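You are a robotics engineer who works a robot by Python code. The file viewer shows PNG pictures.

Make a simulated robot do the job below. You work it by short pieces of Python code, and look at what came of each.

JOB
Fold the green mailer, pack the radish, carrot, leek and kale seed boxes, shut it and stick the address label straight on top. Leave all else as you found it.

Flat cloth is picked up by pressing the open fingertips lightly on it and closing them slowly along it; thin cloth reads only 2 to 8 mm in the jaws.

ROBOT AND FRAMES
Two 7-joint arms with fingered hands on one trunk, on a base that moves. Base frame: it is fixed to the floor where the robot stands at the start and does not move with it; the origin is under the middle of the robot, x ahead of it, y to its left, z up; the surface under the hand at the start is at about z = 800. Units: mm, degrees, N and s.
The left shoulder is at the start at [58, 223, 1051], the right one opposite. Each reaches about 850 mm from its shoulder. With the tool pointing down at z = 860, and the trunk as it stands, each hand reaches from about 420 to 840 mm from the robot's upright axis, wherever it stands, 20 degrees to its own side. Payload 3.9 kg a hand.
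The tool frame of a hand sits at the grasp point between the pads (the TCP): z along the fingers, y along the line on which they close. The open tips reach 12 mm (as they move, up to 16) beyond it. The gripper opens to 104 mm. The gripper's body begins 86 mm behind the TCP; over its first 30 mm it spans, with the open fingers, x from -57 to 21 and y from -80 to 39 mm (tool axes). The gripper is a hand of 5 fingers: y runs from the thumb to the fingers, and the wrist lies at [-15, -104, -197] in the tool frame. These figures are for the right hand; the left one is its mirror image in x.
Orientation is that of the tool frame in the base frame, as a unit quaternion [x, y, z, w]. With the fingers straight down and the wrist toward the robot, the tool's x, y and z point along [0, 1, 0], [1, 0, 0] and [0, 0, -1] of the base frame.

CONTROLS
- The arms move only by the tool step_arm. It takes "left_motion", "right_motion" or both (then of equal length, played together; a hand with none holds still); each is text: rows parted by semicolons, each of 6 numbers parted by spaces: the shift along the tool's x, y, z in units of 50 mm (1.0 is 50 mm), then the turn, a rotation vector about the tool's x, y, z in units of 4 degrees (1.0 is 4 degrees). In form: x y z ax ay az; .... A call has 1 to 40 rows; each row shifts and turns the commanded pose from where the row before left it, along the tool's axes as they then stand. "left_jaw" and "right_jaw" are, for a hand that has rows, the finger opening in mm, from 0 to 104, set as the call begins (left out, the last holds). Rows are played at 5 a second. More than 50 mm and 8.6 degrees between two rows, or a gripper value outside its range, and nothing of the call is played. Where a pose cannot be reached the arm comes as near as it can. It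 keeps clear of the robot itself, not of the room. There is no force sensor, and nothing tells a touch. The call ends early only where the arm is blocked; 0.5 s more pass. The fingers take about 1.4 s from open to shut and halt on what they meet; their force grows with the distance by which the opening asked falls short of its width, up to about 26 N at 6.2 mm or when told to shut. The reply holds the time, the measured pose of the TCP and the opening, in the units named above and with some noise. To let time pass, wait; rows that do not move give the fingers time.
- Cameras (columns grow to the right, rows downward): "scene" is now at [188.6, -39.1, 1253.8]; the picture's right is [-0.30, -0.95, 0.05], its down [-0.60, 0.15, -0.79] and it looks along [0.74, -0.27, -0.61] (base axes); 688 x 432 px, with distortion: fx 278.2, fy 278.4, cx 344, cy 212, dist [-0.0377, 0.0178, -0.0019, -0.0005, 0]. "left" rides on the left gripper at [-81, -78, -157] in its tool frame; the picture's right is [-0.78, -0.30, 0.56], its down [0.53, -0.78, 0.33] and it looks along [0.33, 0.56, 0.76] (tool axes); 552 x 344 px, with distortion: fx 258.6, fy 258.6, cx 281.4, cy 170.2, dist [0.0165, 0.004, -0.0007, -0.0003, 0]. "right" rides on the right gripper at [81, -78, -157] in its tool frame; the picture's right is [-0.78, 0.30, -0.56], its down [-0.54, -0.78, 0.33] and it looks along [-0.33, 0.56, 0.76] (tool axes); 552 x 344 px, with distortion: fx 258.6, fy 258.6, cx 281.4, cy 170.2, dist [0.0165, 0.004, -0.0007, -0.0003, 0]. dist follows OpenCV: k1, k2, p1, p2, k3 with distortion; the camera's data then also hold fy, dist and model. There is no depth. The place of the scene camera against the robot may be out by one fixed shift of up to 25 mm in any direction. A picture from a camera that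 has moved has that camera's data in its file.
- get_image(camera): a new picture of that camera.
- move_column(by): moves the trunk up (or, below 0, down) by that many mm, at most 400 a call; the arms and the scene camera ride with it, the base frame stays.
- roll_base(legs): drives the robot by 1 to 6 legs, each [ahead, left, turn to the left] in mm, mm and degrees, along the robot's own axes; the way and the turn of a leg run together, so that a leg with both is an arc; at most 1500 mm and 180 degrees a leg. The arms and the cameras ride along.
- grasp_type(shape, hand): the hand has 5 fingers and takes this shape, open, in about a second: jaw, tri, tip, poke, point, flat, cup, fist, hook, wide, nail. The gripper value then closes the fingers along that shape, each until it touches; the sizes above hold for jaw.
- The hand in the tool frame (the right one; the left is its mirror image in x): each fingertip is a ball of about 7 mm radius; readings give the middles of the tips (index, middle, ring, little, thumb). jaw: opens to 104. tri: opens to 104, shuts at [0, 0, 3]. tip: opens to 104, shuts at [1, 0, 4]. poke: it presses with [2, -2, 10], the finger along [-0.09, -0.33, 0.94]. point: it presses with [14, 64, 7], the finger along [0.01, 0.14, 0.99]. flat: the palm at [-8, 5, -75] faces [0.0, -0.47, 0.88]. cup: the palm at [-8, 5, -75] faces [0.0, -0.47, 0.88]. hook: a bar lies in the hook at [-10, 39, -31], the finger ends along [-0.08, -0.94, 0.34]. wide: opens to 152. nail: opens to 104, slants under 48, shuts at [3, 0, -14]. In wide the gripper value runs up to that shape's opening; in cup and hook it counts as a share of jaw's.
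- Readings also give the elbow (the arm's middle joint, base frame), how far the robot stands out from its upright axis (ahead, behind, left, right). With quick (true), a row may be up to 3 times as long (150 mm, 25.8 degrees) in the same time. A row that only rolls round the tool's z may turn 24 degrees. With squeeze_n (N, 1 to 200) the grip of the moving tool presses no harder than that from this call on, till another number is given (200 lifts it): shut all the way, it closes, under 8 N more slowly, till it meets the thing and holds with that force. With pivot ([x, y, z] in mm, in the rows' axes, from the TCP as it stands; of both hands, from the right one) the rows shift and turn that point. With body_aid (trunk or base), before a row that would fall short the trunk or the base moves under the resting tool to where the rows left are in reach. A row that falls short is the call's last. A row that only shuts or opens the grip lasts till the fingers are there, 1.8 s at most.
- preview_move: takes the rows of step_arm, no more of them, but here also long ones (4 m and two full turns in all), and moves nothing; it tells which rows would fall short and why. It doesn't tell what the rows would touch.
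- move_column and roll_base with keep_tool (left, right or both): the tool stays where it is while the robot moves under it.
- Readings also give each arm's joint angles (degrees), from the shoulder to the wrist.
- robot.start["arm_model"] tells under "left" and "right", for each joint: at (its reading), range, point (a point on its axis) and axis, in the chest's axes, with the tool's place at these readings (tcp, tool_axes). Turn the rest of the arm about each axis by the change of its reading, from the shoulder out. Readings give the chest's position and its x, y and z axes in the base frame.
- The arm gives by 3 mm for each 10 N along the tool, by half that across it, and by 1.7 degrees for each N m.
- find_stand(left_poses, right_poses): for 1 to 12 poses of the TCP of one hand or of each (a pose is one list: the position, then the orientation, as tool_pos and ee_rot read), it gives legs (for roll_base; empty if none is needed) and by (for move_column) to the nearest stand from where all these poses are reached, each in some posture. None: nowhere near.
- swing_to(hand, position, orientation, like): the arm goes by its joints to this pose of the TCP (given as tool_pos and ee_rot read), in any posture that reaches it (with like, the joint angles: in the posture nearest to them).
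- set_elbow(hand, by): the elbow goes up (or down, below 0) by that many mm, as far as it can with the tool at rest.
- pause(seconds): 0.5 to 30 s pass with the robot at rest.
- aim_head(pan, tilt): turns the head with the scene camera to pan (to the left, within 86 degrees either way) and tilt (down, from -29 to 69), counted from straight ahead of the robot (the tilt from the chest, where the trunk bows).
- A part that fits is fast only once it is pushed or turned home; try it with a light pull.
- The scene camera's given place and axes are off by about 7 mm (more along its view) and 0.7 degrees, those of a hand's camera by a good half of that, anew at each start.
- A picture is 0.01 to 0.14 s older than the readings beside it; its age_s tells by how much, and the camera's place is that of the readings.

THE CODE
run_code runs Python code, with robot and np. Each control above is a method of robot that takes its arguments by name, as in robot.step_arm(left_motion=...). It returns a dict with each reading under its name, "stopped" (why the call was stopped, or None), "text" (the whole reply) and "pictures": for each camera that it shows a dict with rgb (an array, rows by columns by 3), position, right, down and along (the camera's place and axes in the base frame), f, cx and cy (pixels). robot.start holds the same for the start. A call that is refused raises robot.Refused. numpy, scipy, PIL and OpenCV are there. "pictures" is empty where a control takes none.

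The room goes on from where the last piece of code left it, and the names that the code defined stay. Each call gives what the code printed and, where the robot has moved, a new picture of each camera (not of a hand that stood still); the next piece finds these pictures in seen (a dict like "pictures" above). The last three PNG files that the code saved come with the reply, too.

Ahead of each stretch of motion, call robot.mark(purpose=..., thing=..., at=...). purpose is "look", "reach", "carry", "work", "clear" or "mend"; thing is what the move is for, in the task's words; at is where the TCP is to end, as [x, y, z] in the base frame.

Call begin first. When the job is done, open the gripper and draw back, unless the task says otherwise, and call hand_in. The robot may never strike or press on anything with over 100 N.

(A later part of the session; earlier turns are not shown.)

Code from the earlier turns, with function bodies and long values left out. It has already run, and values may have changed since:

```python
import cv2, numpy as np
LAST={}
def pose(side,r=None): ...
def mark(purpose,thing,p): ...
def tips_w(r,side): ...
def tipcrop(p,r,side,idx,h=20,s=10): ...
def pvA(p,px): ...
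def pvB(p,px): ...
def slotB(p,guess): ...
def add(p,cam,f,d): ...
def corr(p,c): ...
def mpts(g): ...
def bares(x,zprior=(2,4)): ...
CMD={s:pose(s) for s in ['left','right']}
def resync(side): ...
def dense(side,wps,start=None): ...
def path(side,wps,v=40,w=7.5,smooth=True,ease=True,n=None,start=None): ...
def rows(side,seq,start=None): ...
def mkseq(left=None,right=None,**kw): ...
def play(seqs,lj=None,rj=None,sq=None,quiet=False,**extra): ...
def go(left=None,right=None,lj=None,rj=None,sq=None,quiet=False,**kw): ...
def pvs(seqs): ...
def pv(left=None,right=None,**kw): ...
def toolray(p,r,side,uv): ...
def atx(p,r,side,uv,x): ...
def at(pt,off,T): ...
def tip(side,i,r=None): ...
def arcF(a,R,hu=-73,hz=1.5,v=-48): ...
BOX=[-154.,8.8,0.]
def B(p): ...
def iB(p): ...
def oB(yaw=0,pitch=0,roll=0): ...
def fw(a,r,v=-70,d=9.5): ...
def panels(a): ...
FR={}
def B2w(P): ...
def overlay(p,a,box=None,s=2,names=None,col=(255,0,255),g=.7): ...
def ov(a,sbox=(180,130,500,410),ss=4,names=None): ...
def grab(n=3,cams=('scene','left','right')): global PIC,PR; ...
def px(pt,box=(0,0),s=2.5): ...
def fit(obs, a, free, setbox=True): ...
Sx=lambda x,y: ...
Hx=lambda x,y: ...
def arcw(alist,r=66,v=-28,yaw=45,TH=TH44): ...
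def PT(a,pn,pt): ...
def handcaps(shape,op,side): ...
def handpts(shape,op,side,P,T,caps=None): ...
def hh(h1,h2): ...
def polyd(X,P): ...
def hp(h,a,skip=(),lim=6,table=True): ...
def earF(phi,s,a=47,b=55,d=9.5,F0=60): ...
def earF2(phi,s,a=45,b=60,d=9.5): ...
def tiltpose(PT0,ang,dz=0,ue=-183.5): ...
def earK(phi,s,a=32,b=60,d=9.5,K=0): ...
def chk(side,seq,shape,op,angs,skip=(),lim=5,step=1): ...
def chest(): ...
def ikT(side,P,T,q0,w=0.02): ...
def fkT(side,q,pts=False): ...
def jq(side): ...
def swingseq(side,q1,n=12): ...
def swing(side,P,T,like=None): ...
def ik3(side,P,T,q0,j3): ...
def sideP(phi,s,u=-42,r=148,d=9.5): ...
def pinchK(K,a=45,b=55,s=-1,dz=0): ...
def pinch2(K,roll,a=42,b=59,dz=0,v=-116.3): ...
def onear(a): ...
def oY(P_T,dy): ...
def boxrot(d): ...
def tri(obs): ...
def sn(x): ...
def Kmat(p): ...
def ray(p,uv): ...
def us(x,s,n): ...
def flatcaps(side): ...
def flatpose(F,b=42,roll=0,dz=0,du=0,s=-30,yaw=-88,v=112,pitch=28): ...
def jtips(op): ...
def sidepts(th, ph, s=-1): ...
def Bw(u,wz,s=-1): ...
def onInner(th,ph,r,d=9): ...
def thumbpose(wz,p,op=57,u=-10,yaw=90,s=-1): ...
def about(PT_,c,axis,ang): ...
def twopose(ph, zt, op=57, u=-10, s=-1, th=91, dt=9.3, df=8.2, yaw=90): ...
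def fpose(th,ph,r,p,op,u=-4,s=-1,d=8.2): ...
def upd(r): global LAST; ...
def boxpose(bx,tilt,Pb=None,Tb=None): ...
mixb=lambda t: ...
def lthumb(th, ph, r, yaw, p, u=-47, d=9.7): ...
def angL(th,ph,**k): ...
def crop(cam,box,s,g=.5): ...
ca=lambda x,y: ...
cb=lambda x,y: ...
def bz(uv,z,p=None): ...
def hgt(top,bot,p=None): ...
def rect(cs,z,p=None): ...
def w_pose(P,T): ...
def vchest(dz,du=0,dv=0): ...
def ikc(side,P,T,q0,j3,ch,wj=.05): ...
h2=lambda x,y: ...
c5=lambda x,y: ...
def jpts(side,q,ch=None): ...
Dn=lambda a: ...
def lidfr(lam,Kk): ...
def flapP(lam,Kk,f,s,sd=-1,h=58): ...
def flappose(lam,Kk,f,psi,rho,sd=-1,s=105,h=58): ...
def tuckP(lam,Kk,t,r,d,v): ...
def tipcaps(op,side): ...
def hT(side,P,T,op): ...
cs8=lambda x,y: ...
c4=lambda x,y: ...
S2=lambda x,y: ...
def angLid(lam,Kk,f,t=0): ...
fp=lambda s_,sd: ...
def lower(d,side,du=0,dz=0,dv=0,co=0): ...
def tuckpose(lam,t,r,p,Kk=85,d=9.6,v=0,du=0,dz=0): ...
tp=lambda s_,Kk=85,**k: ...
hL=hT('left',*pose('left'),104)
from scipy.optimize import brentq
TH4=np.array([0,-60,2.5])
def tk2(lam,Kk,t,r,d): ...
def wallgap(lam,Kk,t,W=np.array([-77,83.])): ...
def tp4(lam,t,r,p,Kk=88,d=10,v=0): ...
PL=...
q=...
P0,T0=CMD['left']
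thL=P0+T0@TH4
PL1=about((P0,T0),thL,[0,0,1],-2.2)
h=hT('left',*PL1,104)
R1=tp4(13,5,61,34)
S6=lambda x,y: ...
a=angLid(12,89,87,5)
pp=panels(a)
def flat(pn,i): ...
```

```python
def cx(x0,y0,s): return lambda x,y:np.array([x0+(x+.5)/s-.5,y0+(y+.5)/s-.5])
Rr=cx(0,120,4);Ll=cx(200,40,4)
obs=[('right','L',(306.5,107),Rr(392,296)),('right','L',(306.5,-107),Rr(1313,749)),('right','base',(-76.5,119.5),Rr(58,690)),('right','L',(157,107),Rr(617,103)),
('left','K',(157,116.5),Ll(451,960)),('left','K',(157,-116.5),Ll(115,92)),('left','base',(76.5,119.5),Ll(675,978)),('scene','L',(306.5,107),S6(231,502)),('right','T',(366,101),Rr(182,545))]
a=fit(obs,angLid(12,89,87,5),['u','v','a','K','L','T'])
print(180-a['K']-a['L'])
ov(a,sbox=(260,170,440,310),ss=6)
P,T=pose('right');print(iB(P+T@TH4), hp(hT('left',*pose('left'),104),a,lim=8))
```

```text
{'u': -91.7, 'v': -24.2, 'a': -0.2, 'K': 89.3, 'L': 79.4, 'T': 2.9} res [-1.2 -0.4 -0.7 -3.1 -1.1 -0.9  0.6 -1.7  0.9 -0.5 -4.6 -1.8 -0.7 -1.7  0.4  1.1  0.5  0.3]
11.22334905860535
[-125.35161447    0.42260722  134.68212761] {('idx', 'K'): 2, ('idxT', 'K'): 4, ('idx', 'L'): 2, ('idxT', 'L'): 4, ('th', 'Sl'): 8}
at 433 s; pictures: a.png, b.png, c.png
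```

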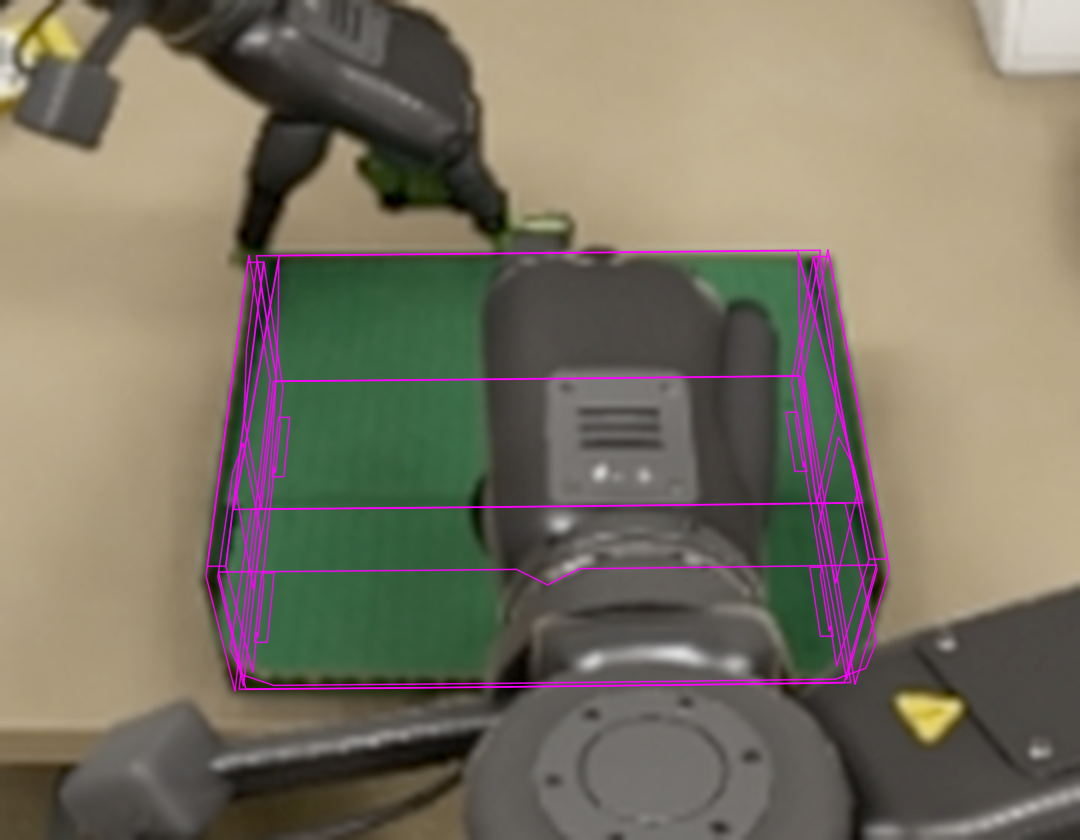

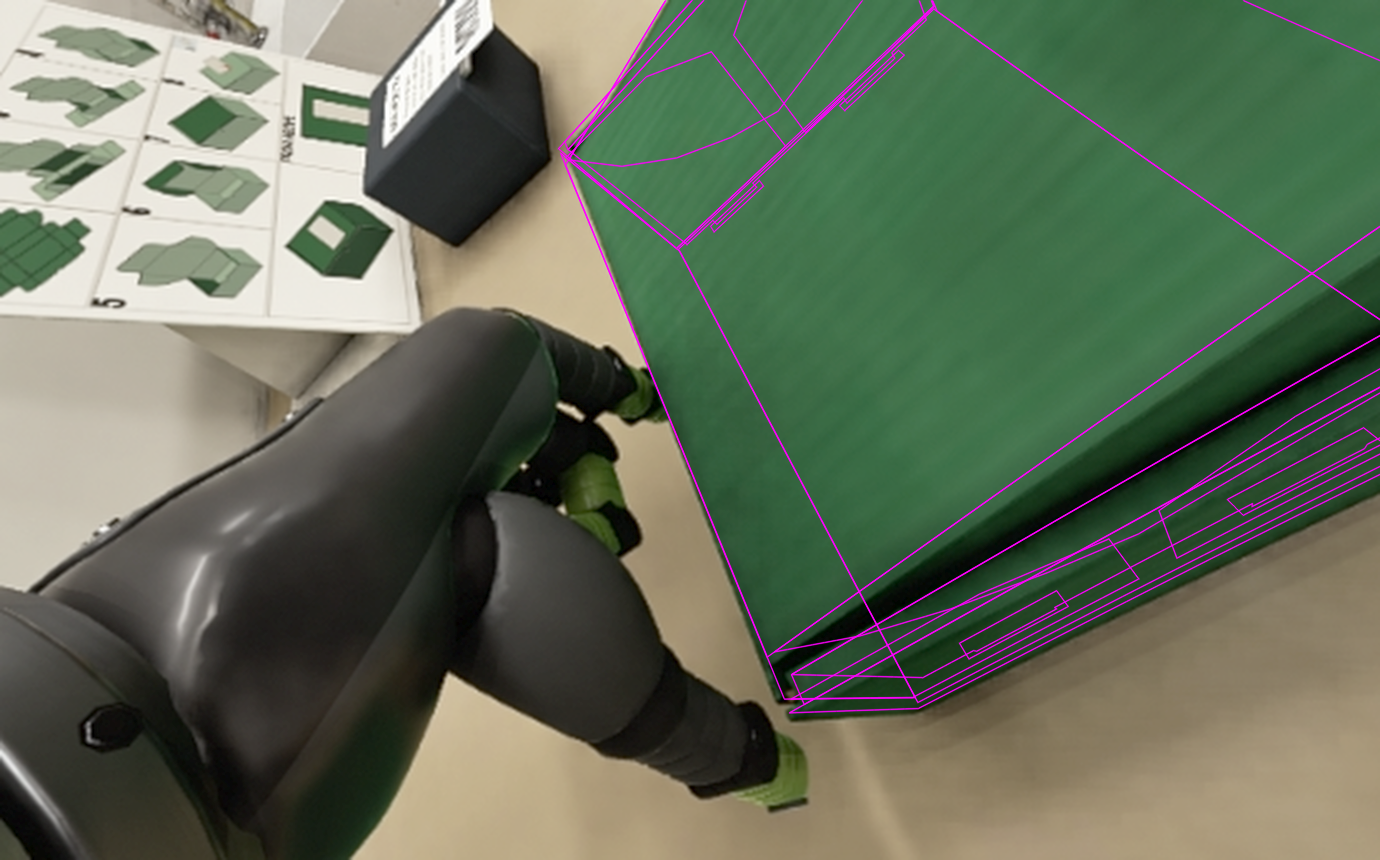

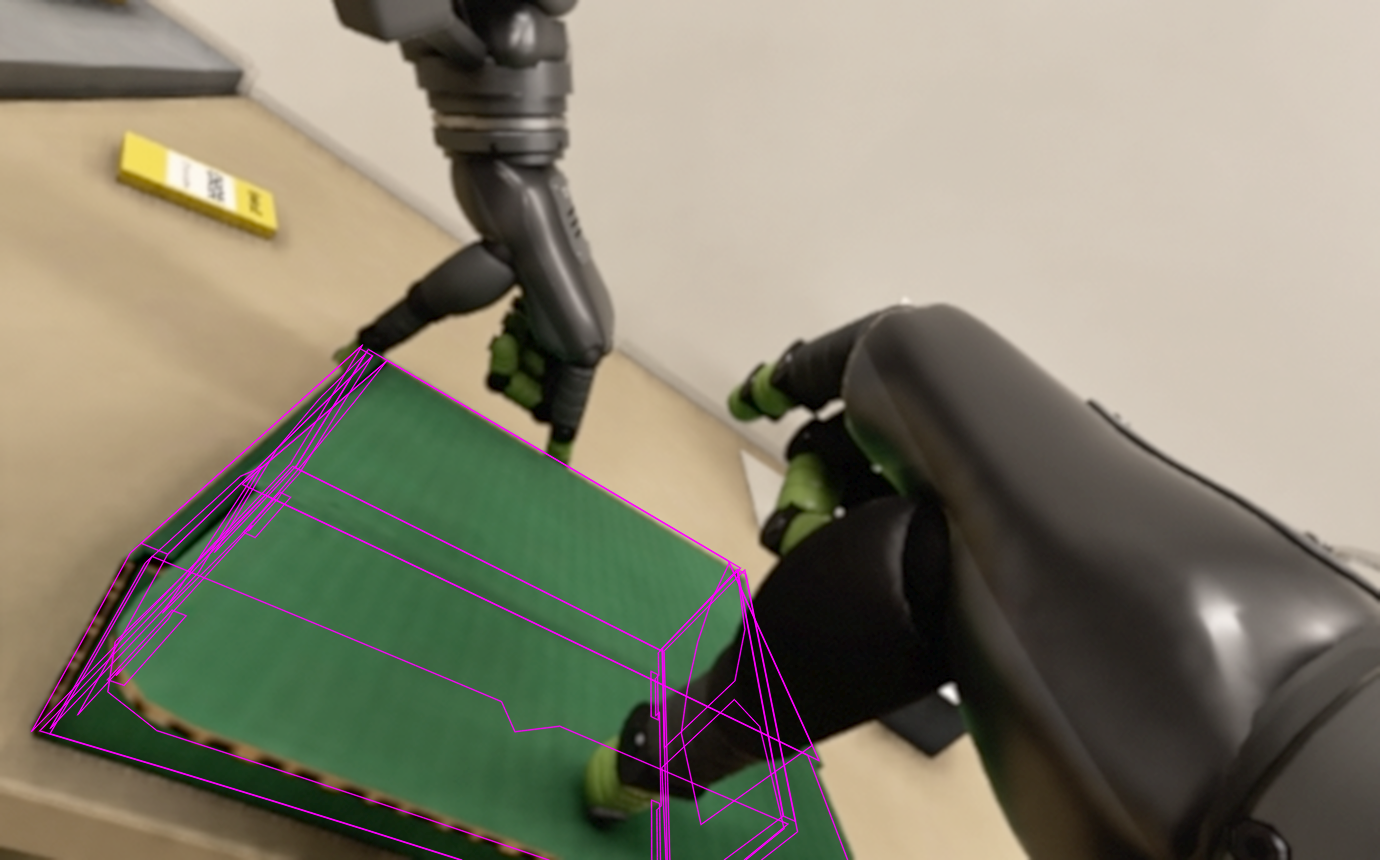

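```python
BOX[:]=[-91.8,-23.8,-0.6]
W=[tp4(*s,Kk=88.5,v=1.5) for s in [(7,5,62,32),(1.3,8,62,31),(1.8,25,60.5,30)]]
mark('work','tuck flap of the mailer lid',W[-1][0])
r=go(None,W,v=14)
grab(3)
ov(angLid(2,88.5,87,25),sbox=(260,170,440,310),ss=6)
```

```text
right [-174.   -21.9  106.2] [-0.5 29.7  0. ] err [-2.5 -0.5  2. ] [0.  0.3 0.1] w 90.0 q [64, 22, -99, 124, -8, -103, 97]
at 439 s; pictures: scene, right, a.png, b.png, c.png
```

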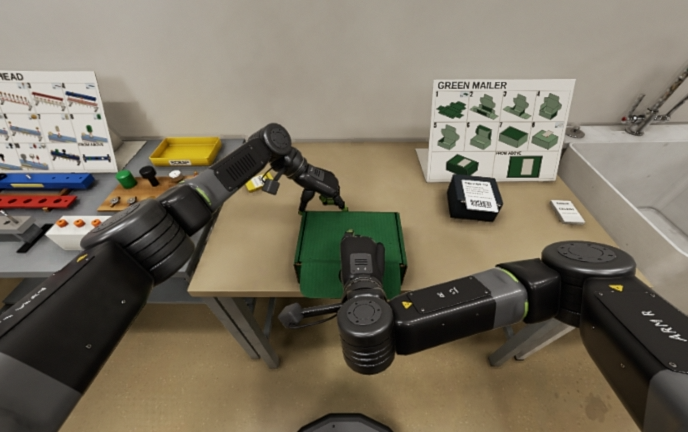

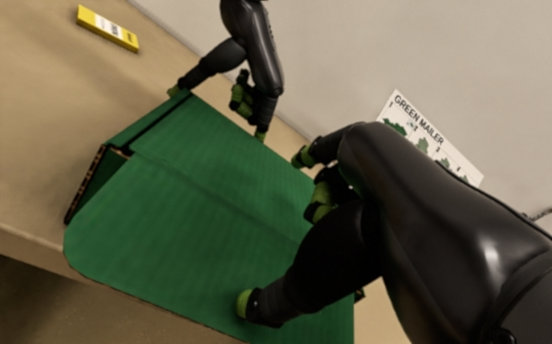

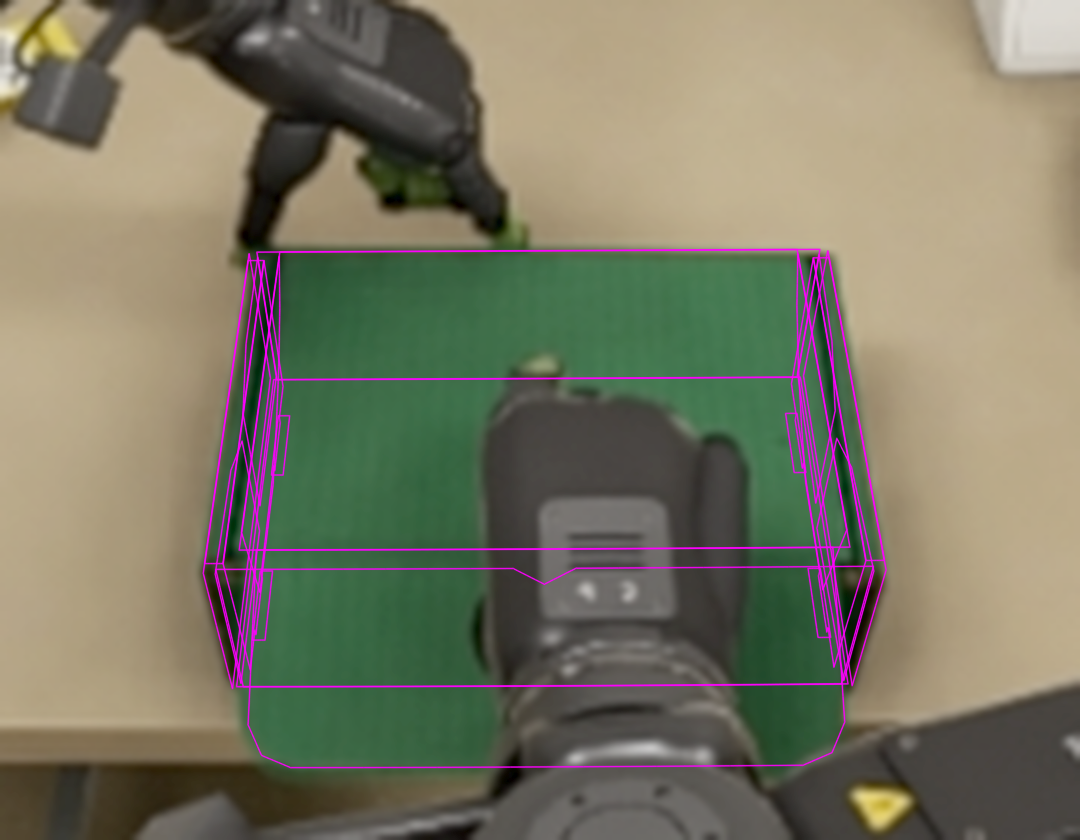

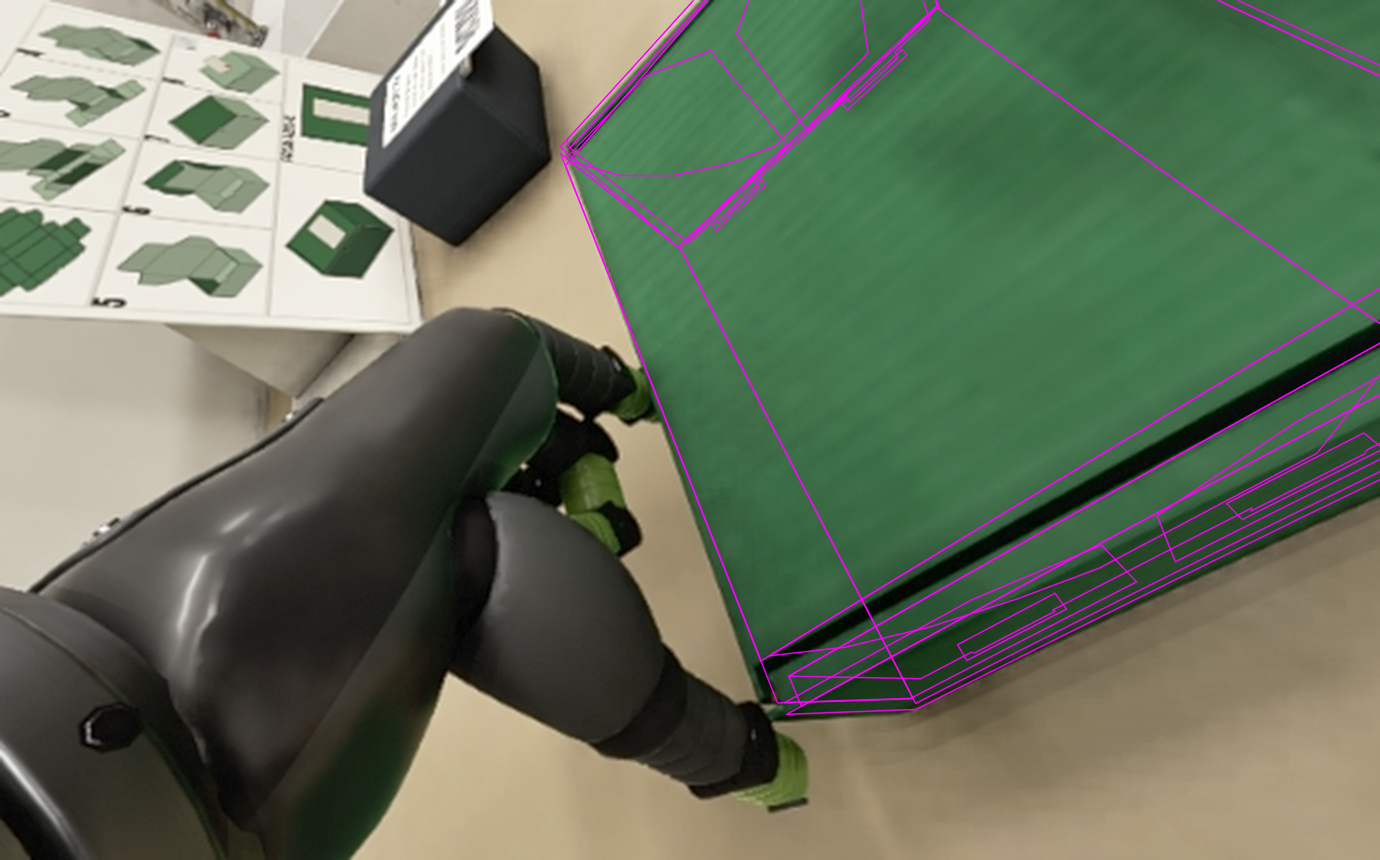

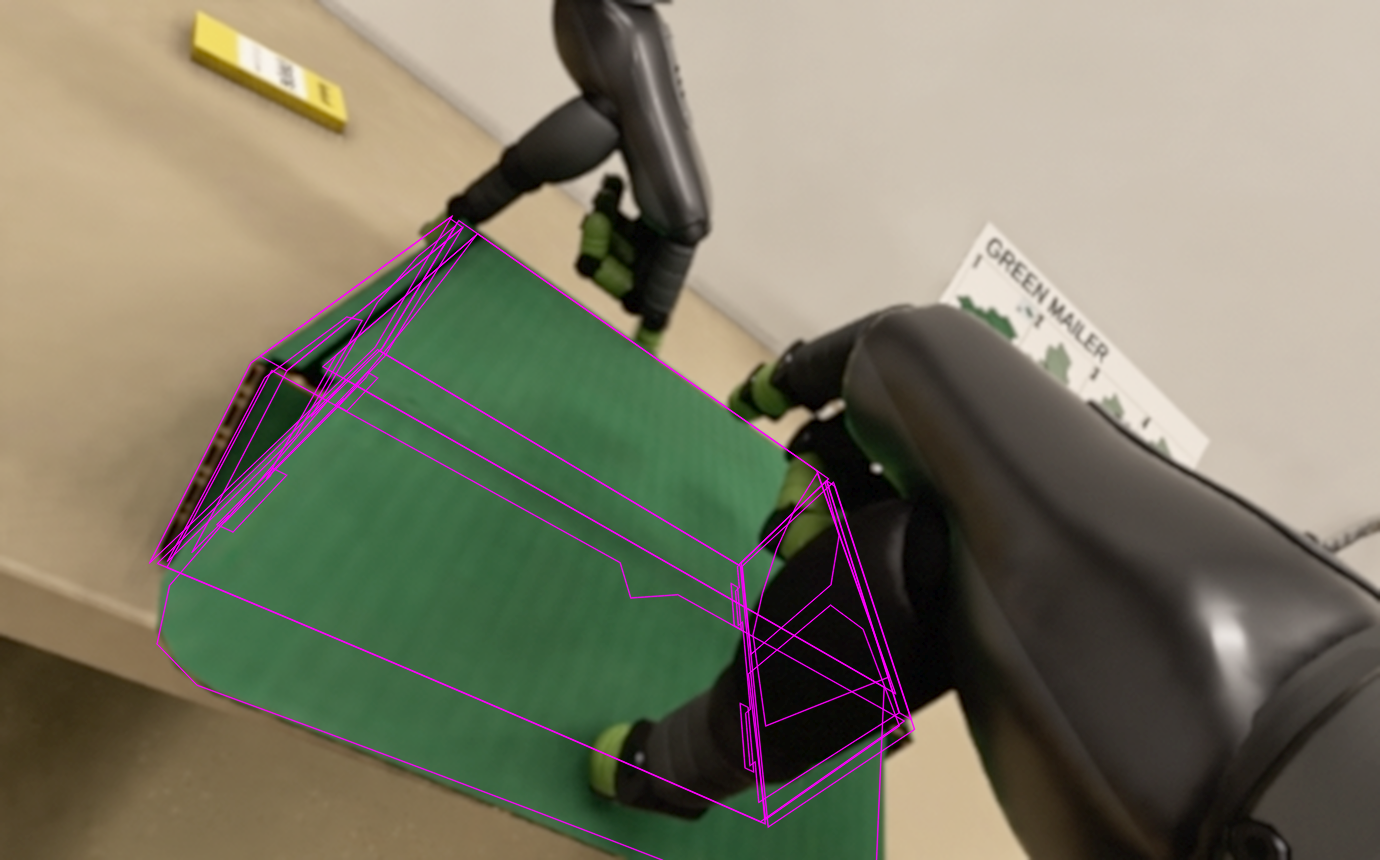

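```python
crop('right',(40,60,400,344),3,0.6).save('a.png')
crop('left',(200,40,552,320),4,0.6).save('b.png')
crop('scene',(280,195,425,310),8,0.6).save('c.png')
```

```text
at 439 s; pictures: a.png, b.png, c.png
```

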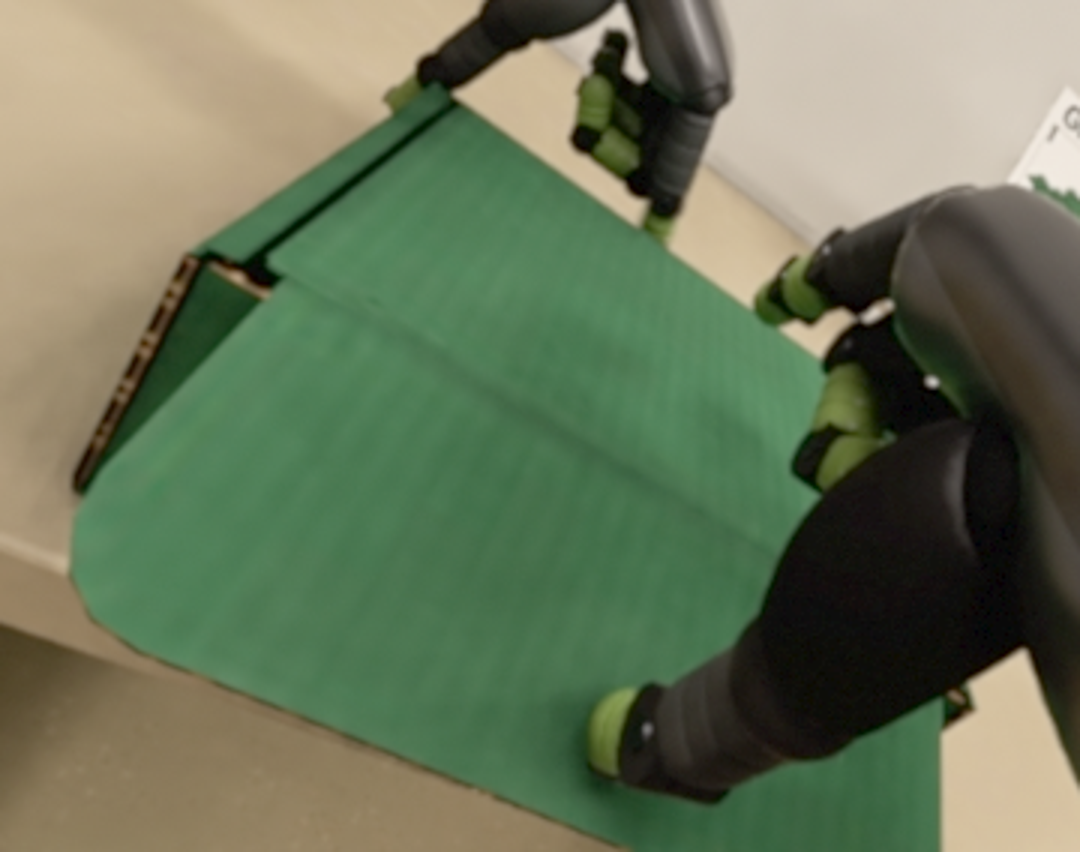

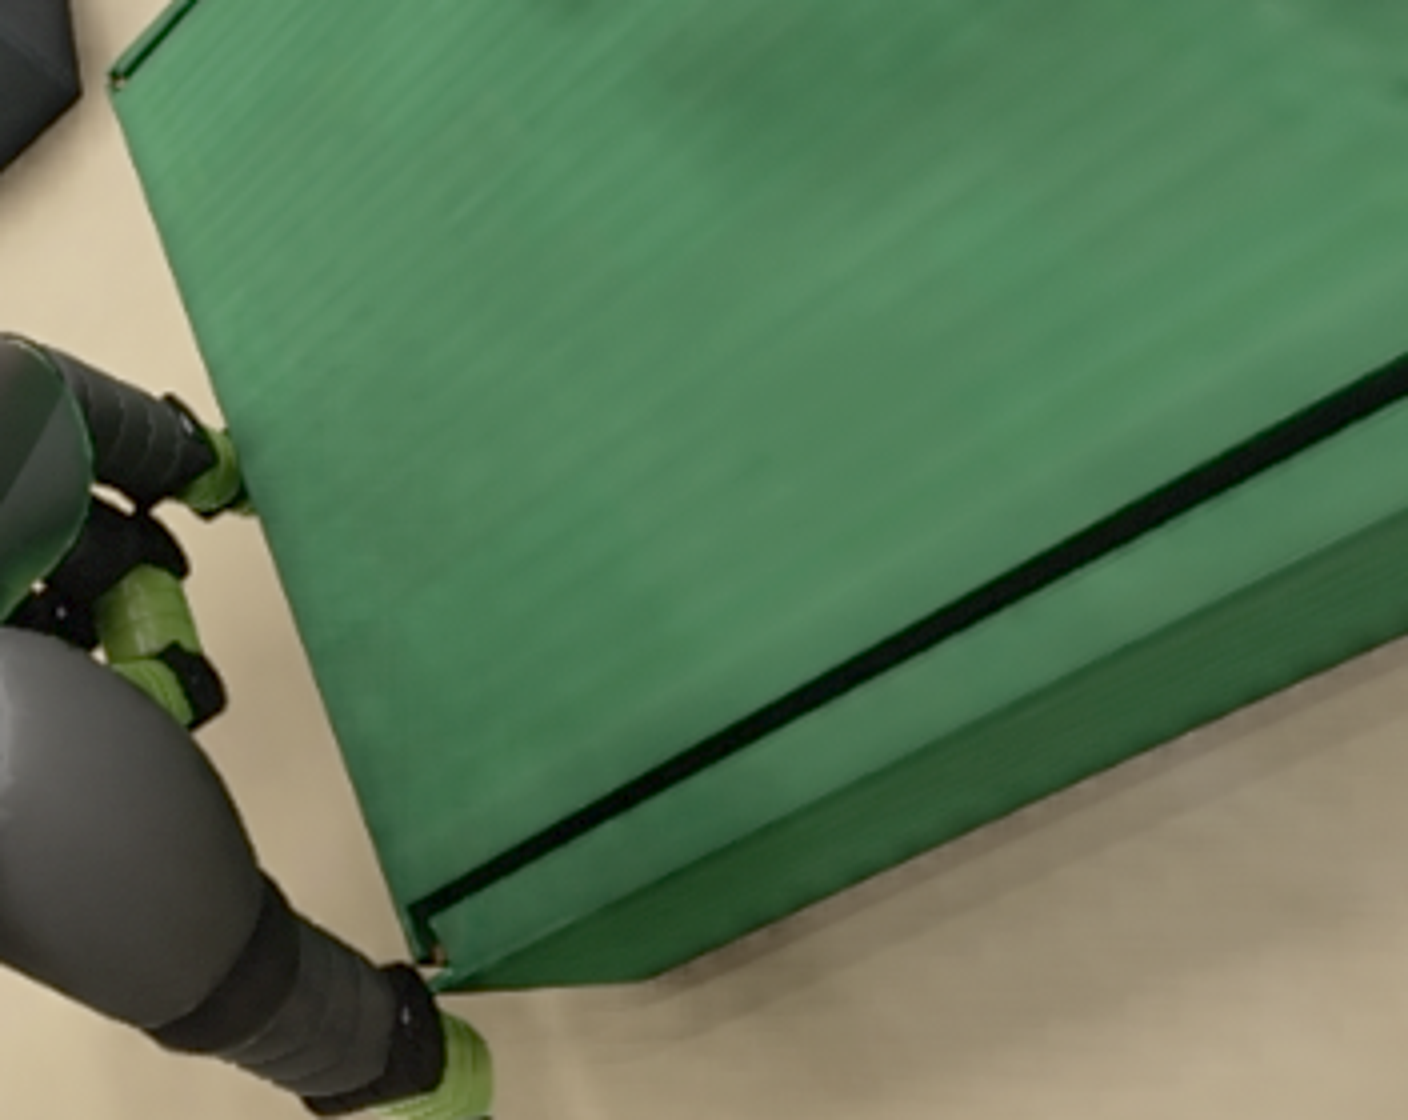

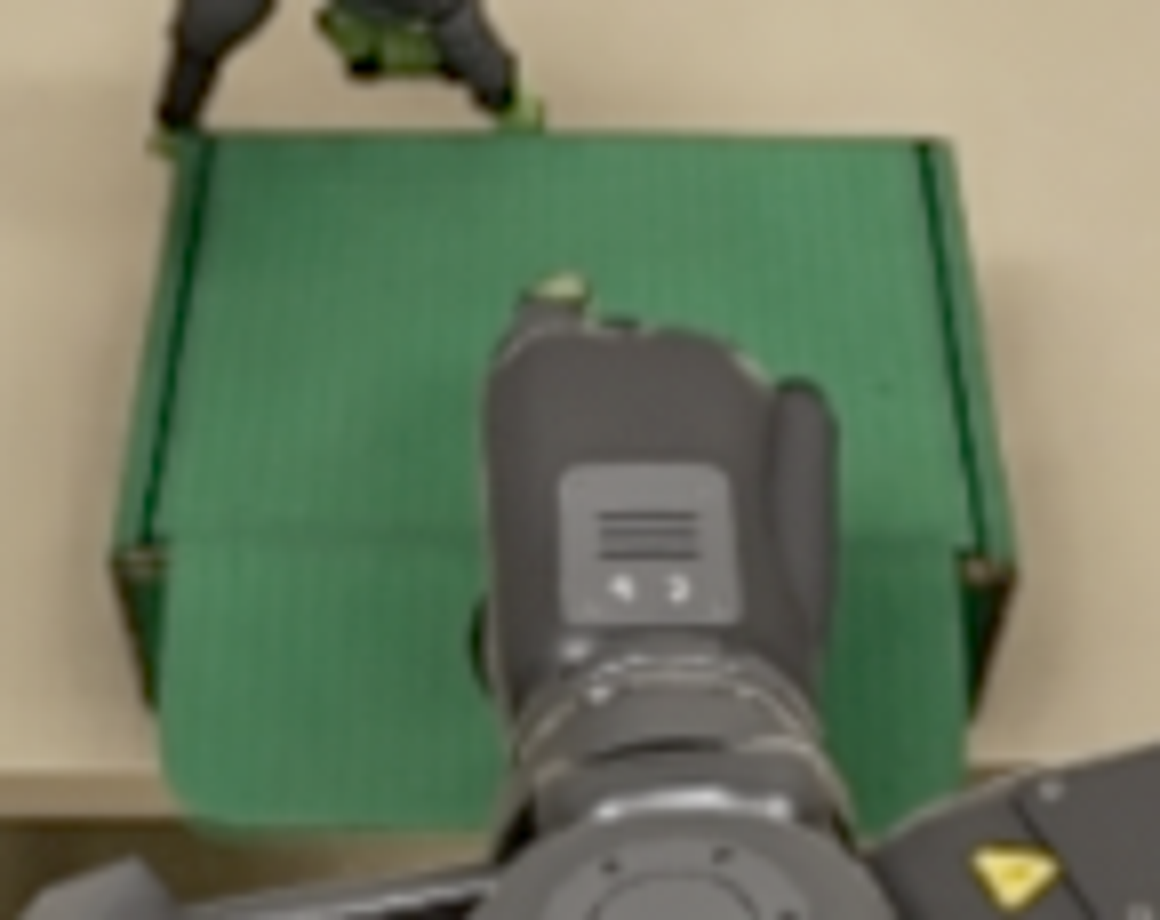

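```python
Rr=cx(40,60,3);Ll=cx(200,40,4);S8=cx(280,195,8)
obs=[('right','L',(306.5,107),Rr(268,268)),('right','base',(-76.5,119.5),Rr(78,490)),('right','L',(157,107),Rr(456,104)),('right','F',(-157,115.4),Rr(215,268)),('right','F',(-157,-115.4),Rr(957,695)),
('left','K',(157,116.5),Ll(425,960)),('left','K',(157,-116.5),Ll(114,93)),('left','base',(76.5,119.5),Ll(652,978)),('scene','L',(306.5,107),S8(155,540)),('scene','L',(306.5,-107),S8(975,546)),('right','T',(378.5,93),Rr(93,615))]
a=fit(obs,angLid(2,88.5,87,25),['u','v','a','K','L','T','F'])
print(180-a['K']-a['L'])
P,T=pose('right');print(iB(P+T@TH4), hp(hT('left',*pose('left'),104),a,lim=8))
print(tk2(180-a['K']-a['L'],a['K'],a['T'],60,10))
ov(a,sbox=(260,170,440,310),ss=6)
```

```text
{'u': -88.7, 'v': -25.3, 'a': -0.6, 'K': 89.2, 'L': 90.1, 'T': 20.1, 'F': 88.5} res [ 1.3  0.8 -0.3 -1.   0.5 -1.  -1.   0.2  3.7 -2.6  0.7  0.2 -6.  -1.1 -0.1 -1.4  1.4 -0.8  0.  -2.1 -1.1 -0.3]
0.7099192127517711
[-136.13782436    2.44893387   74.27973581] {('idx', 'K'): -1, ('idxT', 'K'): 0, ('th', 'K'): 6, ('thT', 'K'): 7, ('idx', 'L'): -1, ('idxT', 'L'): 1, ('th', 'eKl'): 6, ('thT', 'eKl'): 7, ('th', 'Sl'): 4, ('thT', 'Sl'): 6}
[-131.78690752   73.39443097]
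at 439 s; pictures: a.png, b.png, c.png
```

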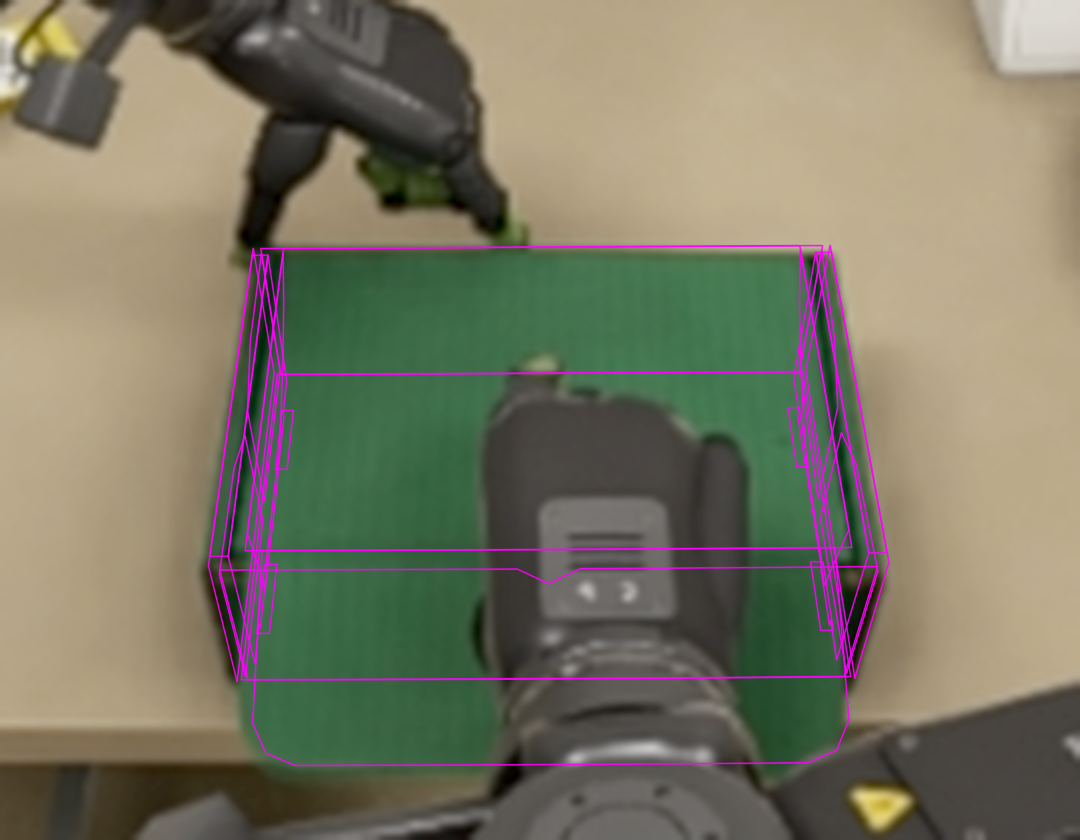

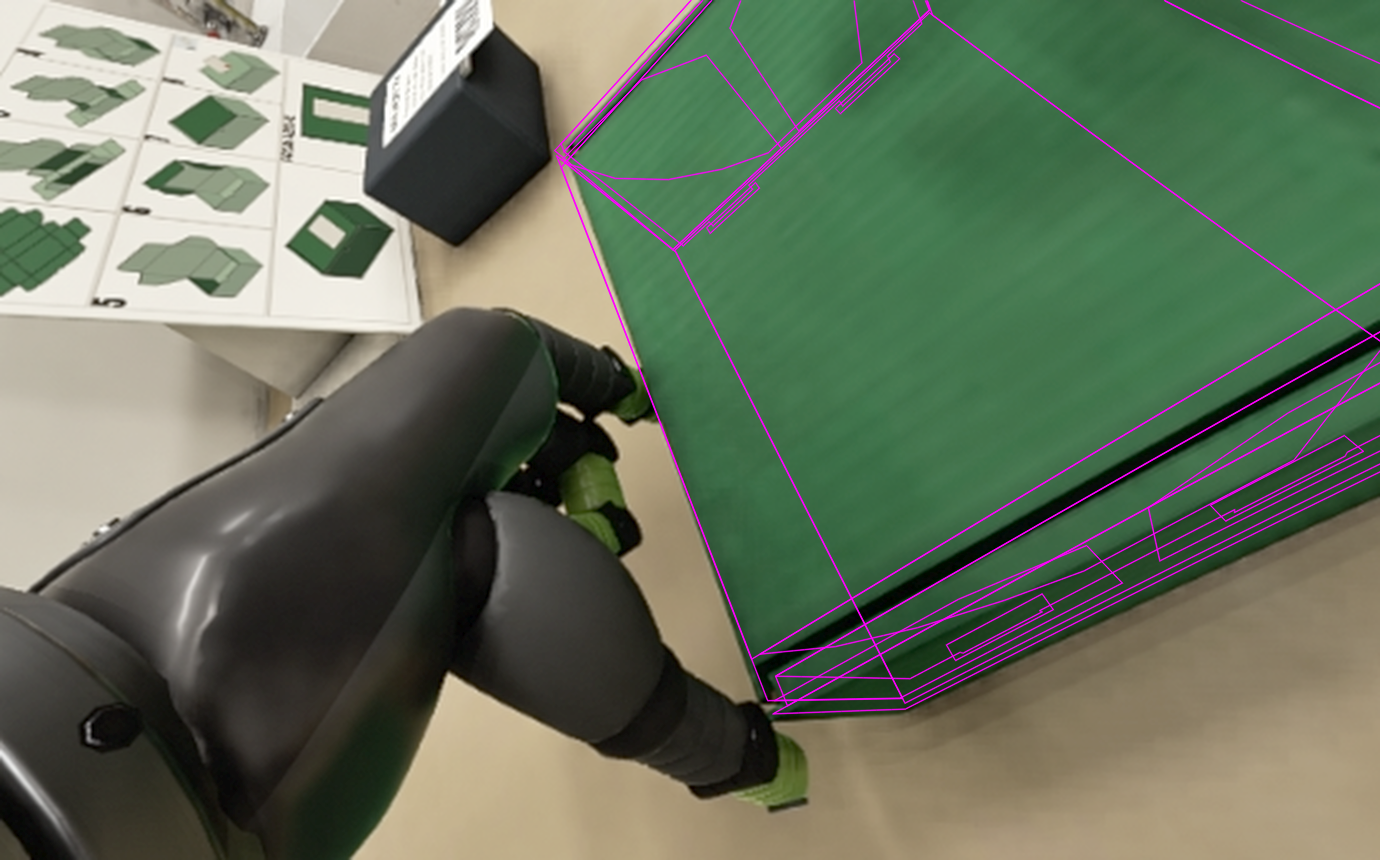

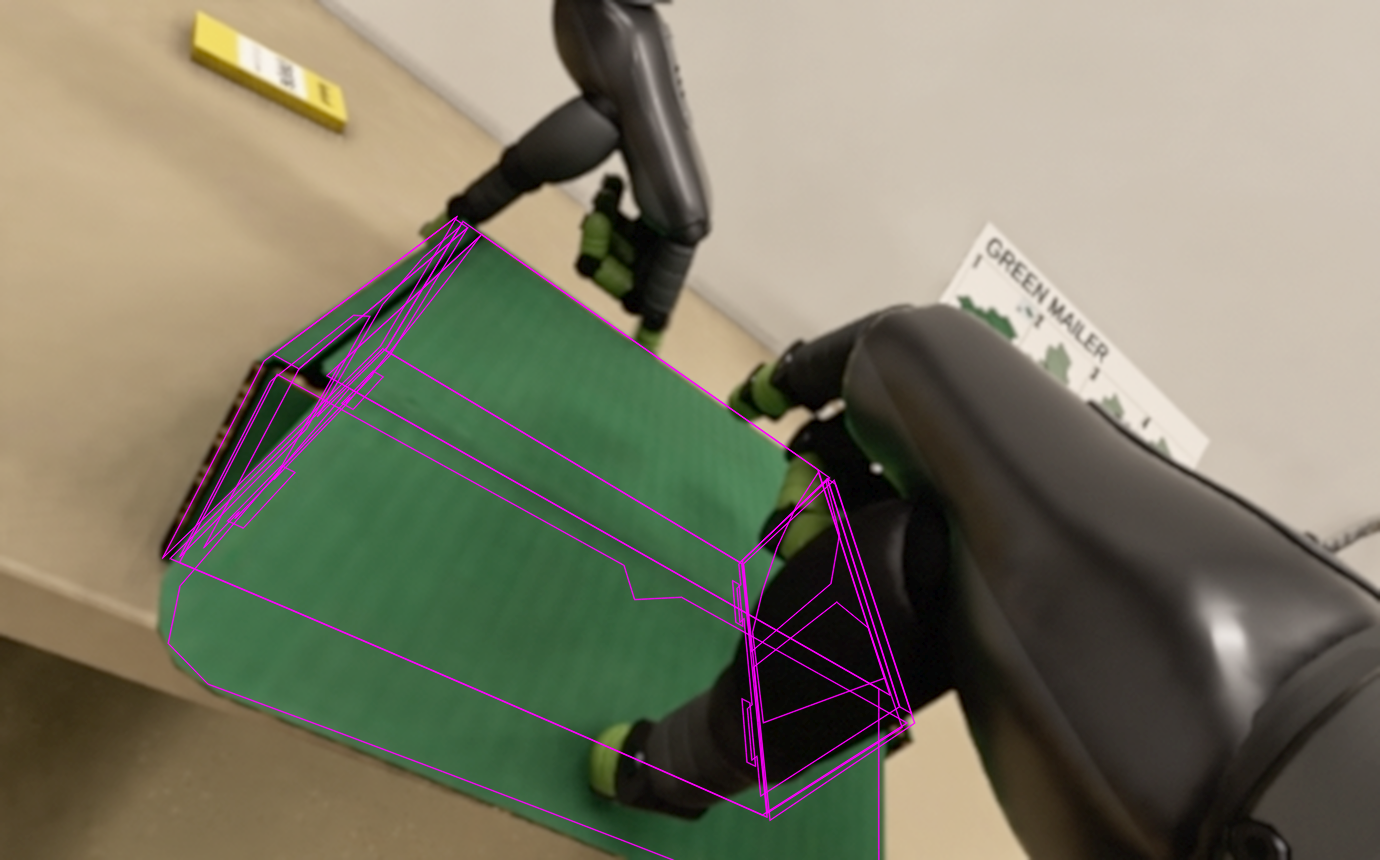

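```python
BOX[:]=[-89.5,-24.5,-1.2]
W=[tp4(*s,Kk=89,v=3) for s in [(2.4,36,61,30),(3.4,48,58.5,30),(5.2,59,56.5,29)]]
for w_,s in zip(W,[(2.4,36),(3.4,48),(5.2,59)]): print(hp(hT('right',*w_,104),angLid(s[0],89,87,s[1]),skip=[('thT','T')],lim=12))
mark('work','tuck flap of the mailer lid',W[-1][0])
r=go(None,W,v=10)
grab(3)
ov(angLid(5.2,89,87,59),sbox=(260,170,440,310),ss=6)
```

```text
{}
{}
{}
right [-154.2  -22.2   88.8] [-1.1 28.5  0. ] err [-3.7 -2.   1.7] [0.  0.5 0.1] w 89.5 q [63, 22, -98, 119, -7, -98, 97]
at 446 s; pictures: scene, right, left, a.png, b.png, c.png
```

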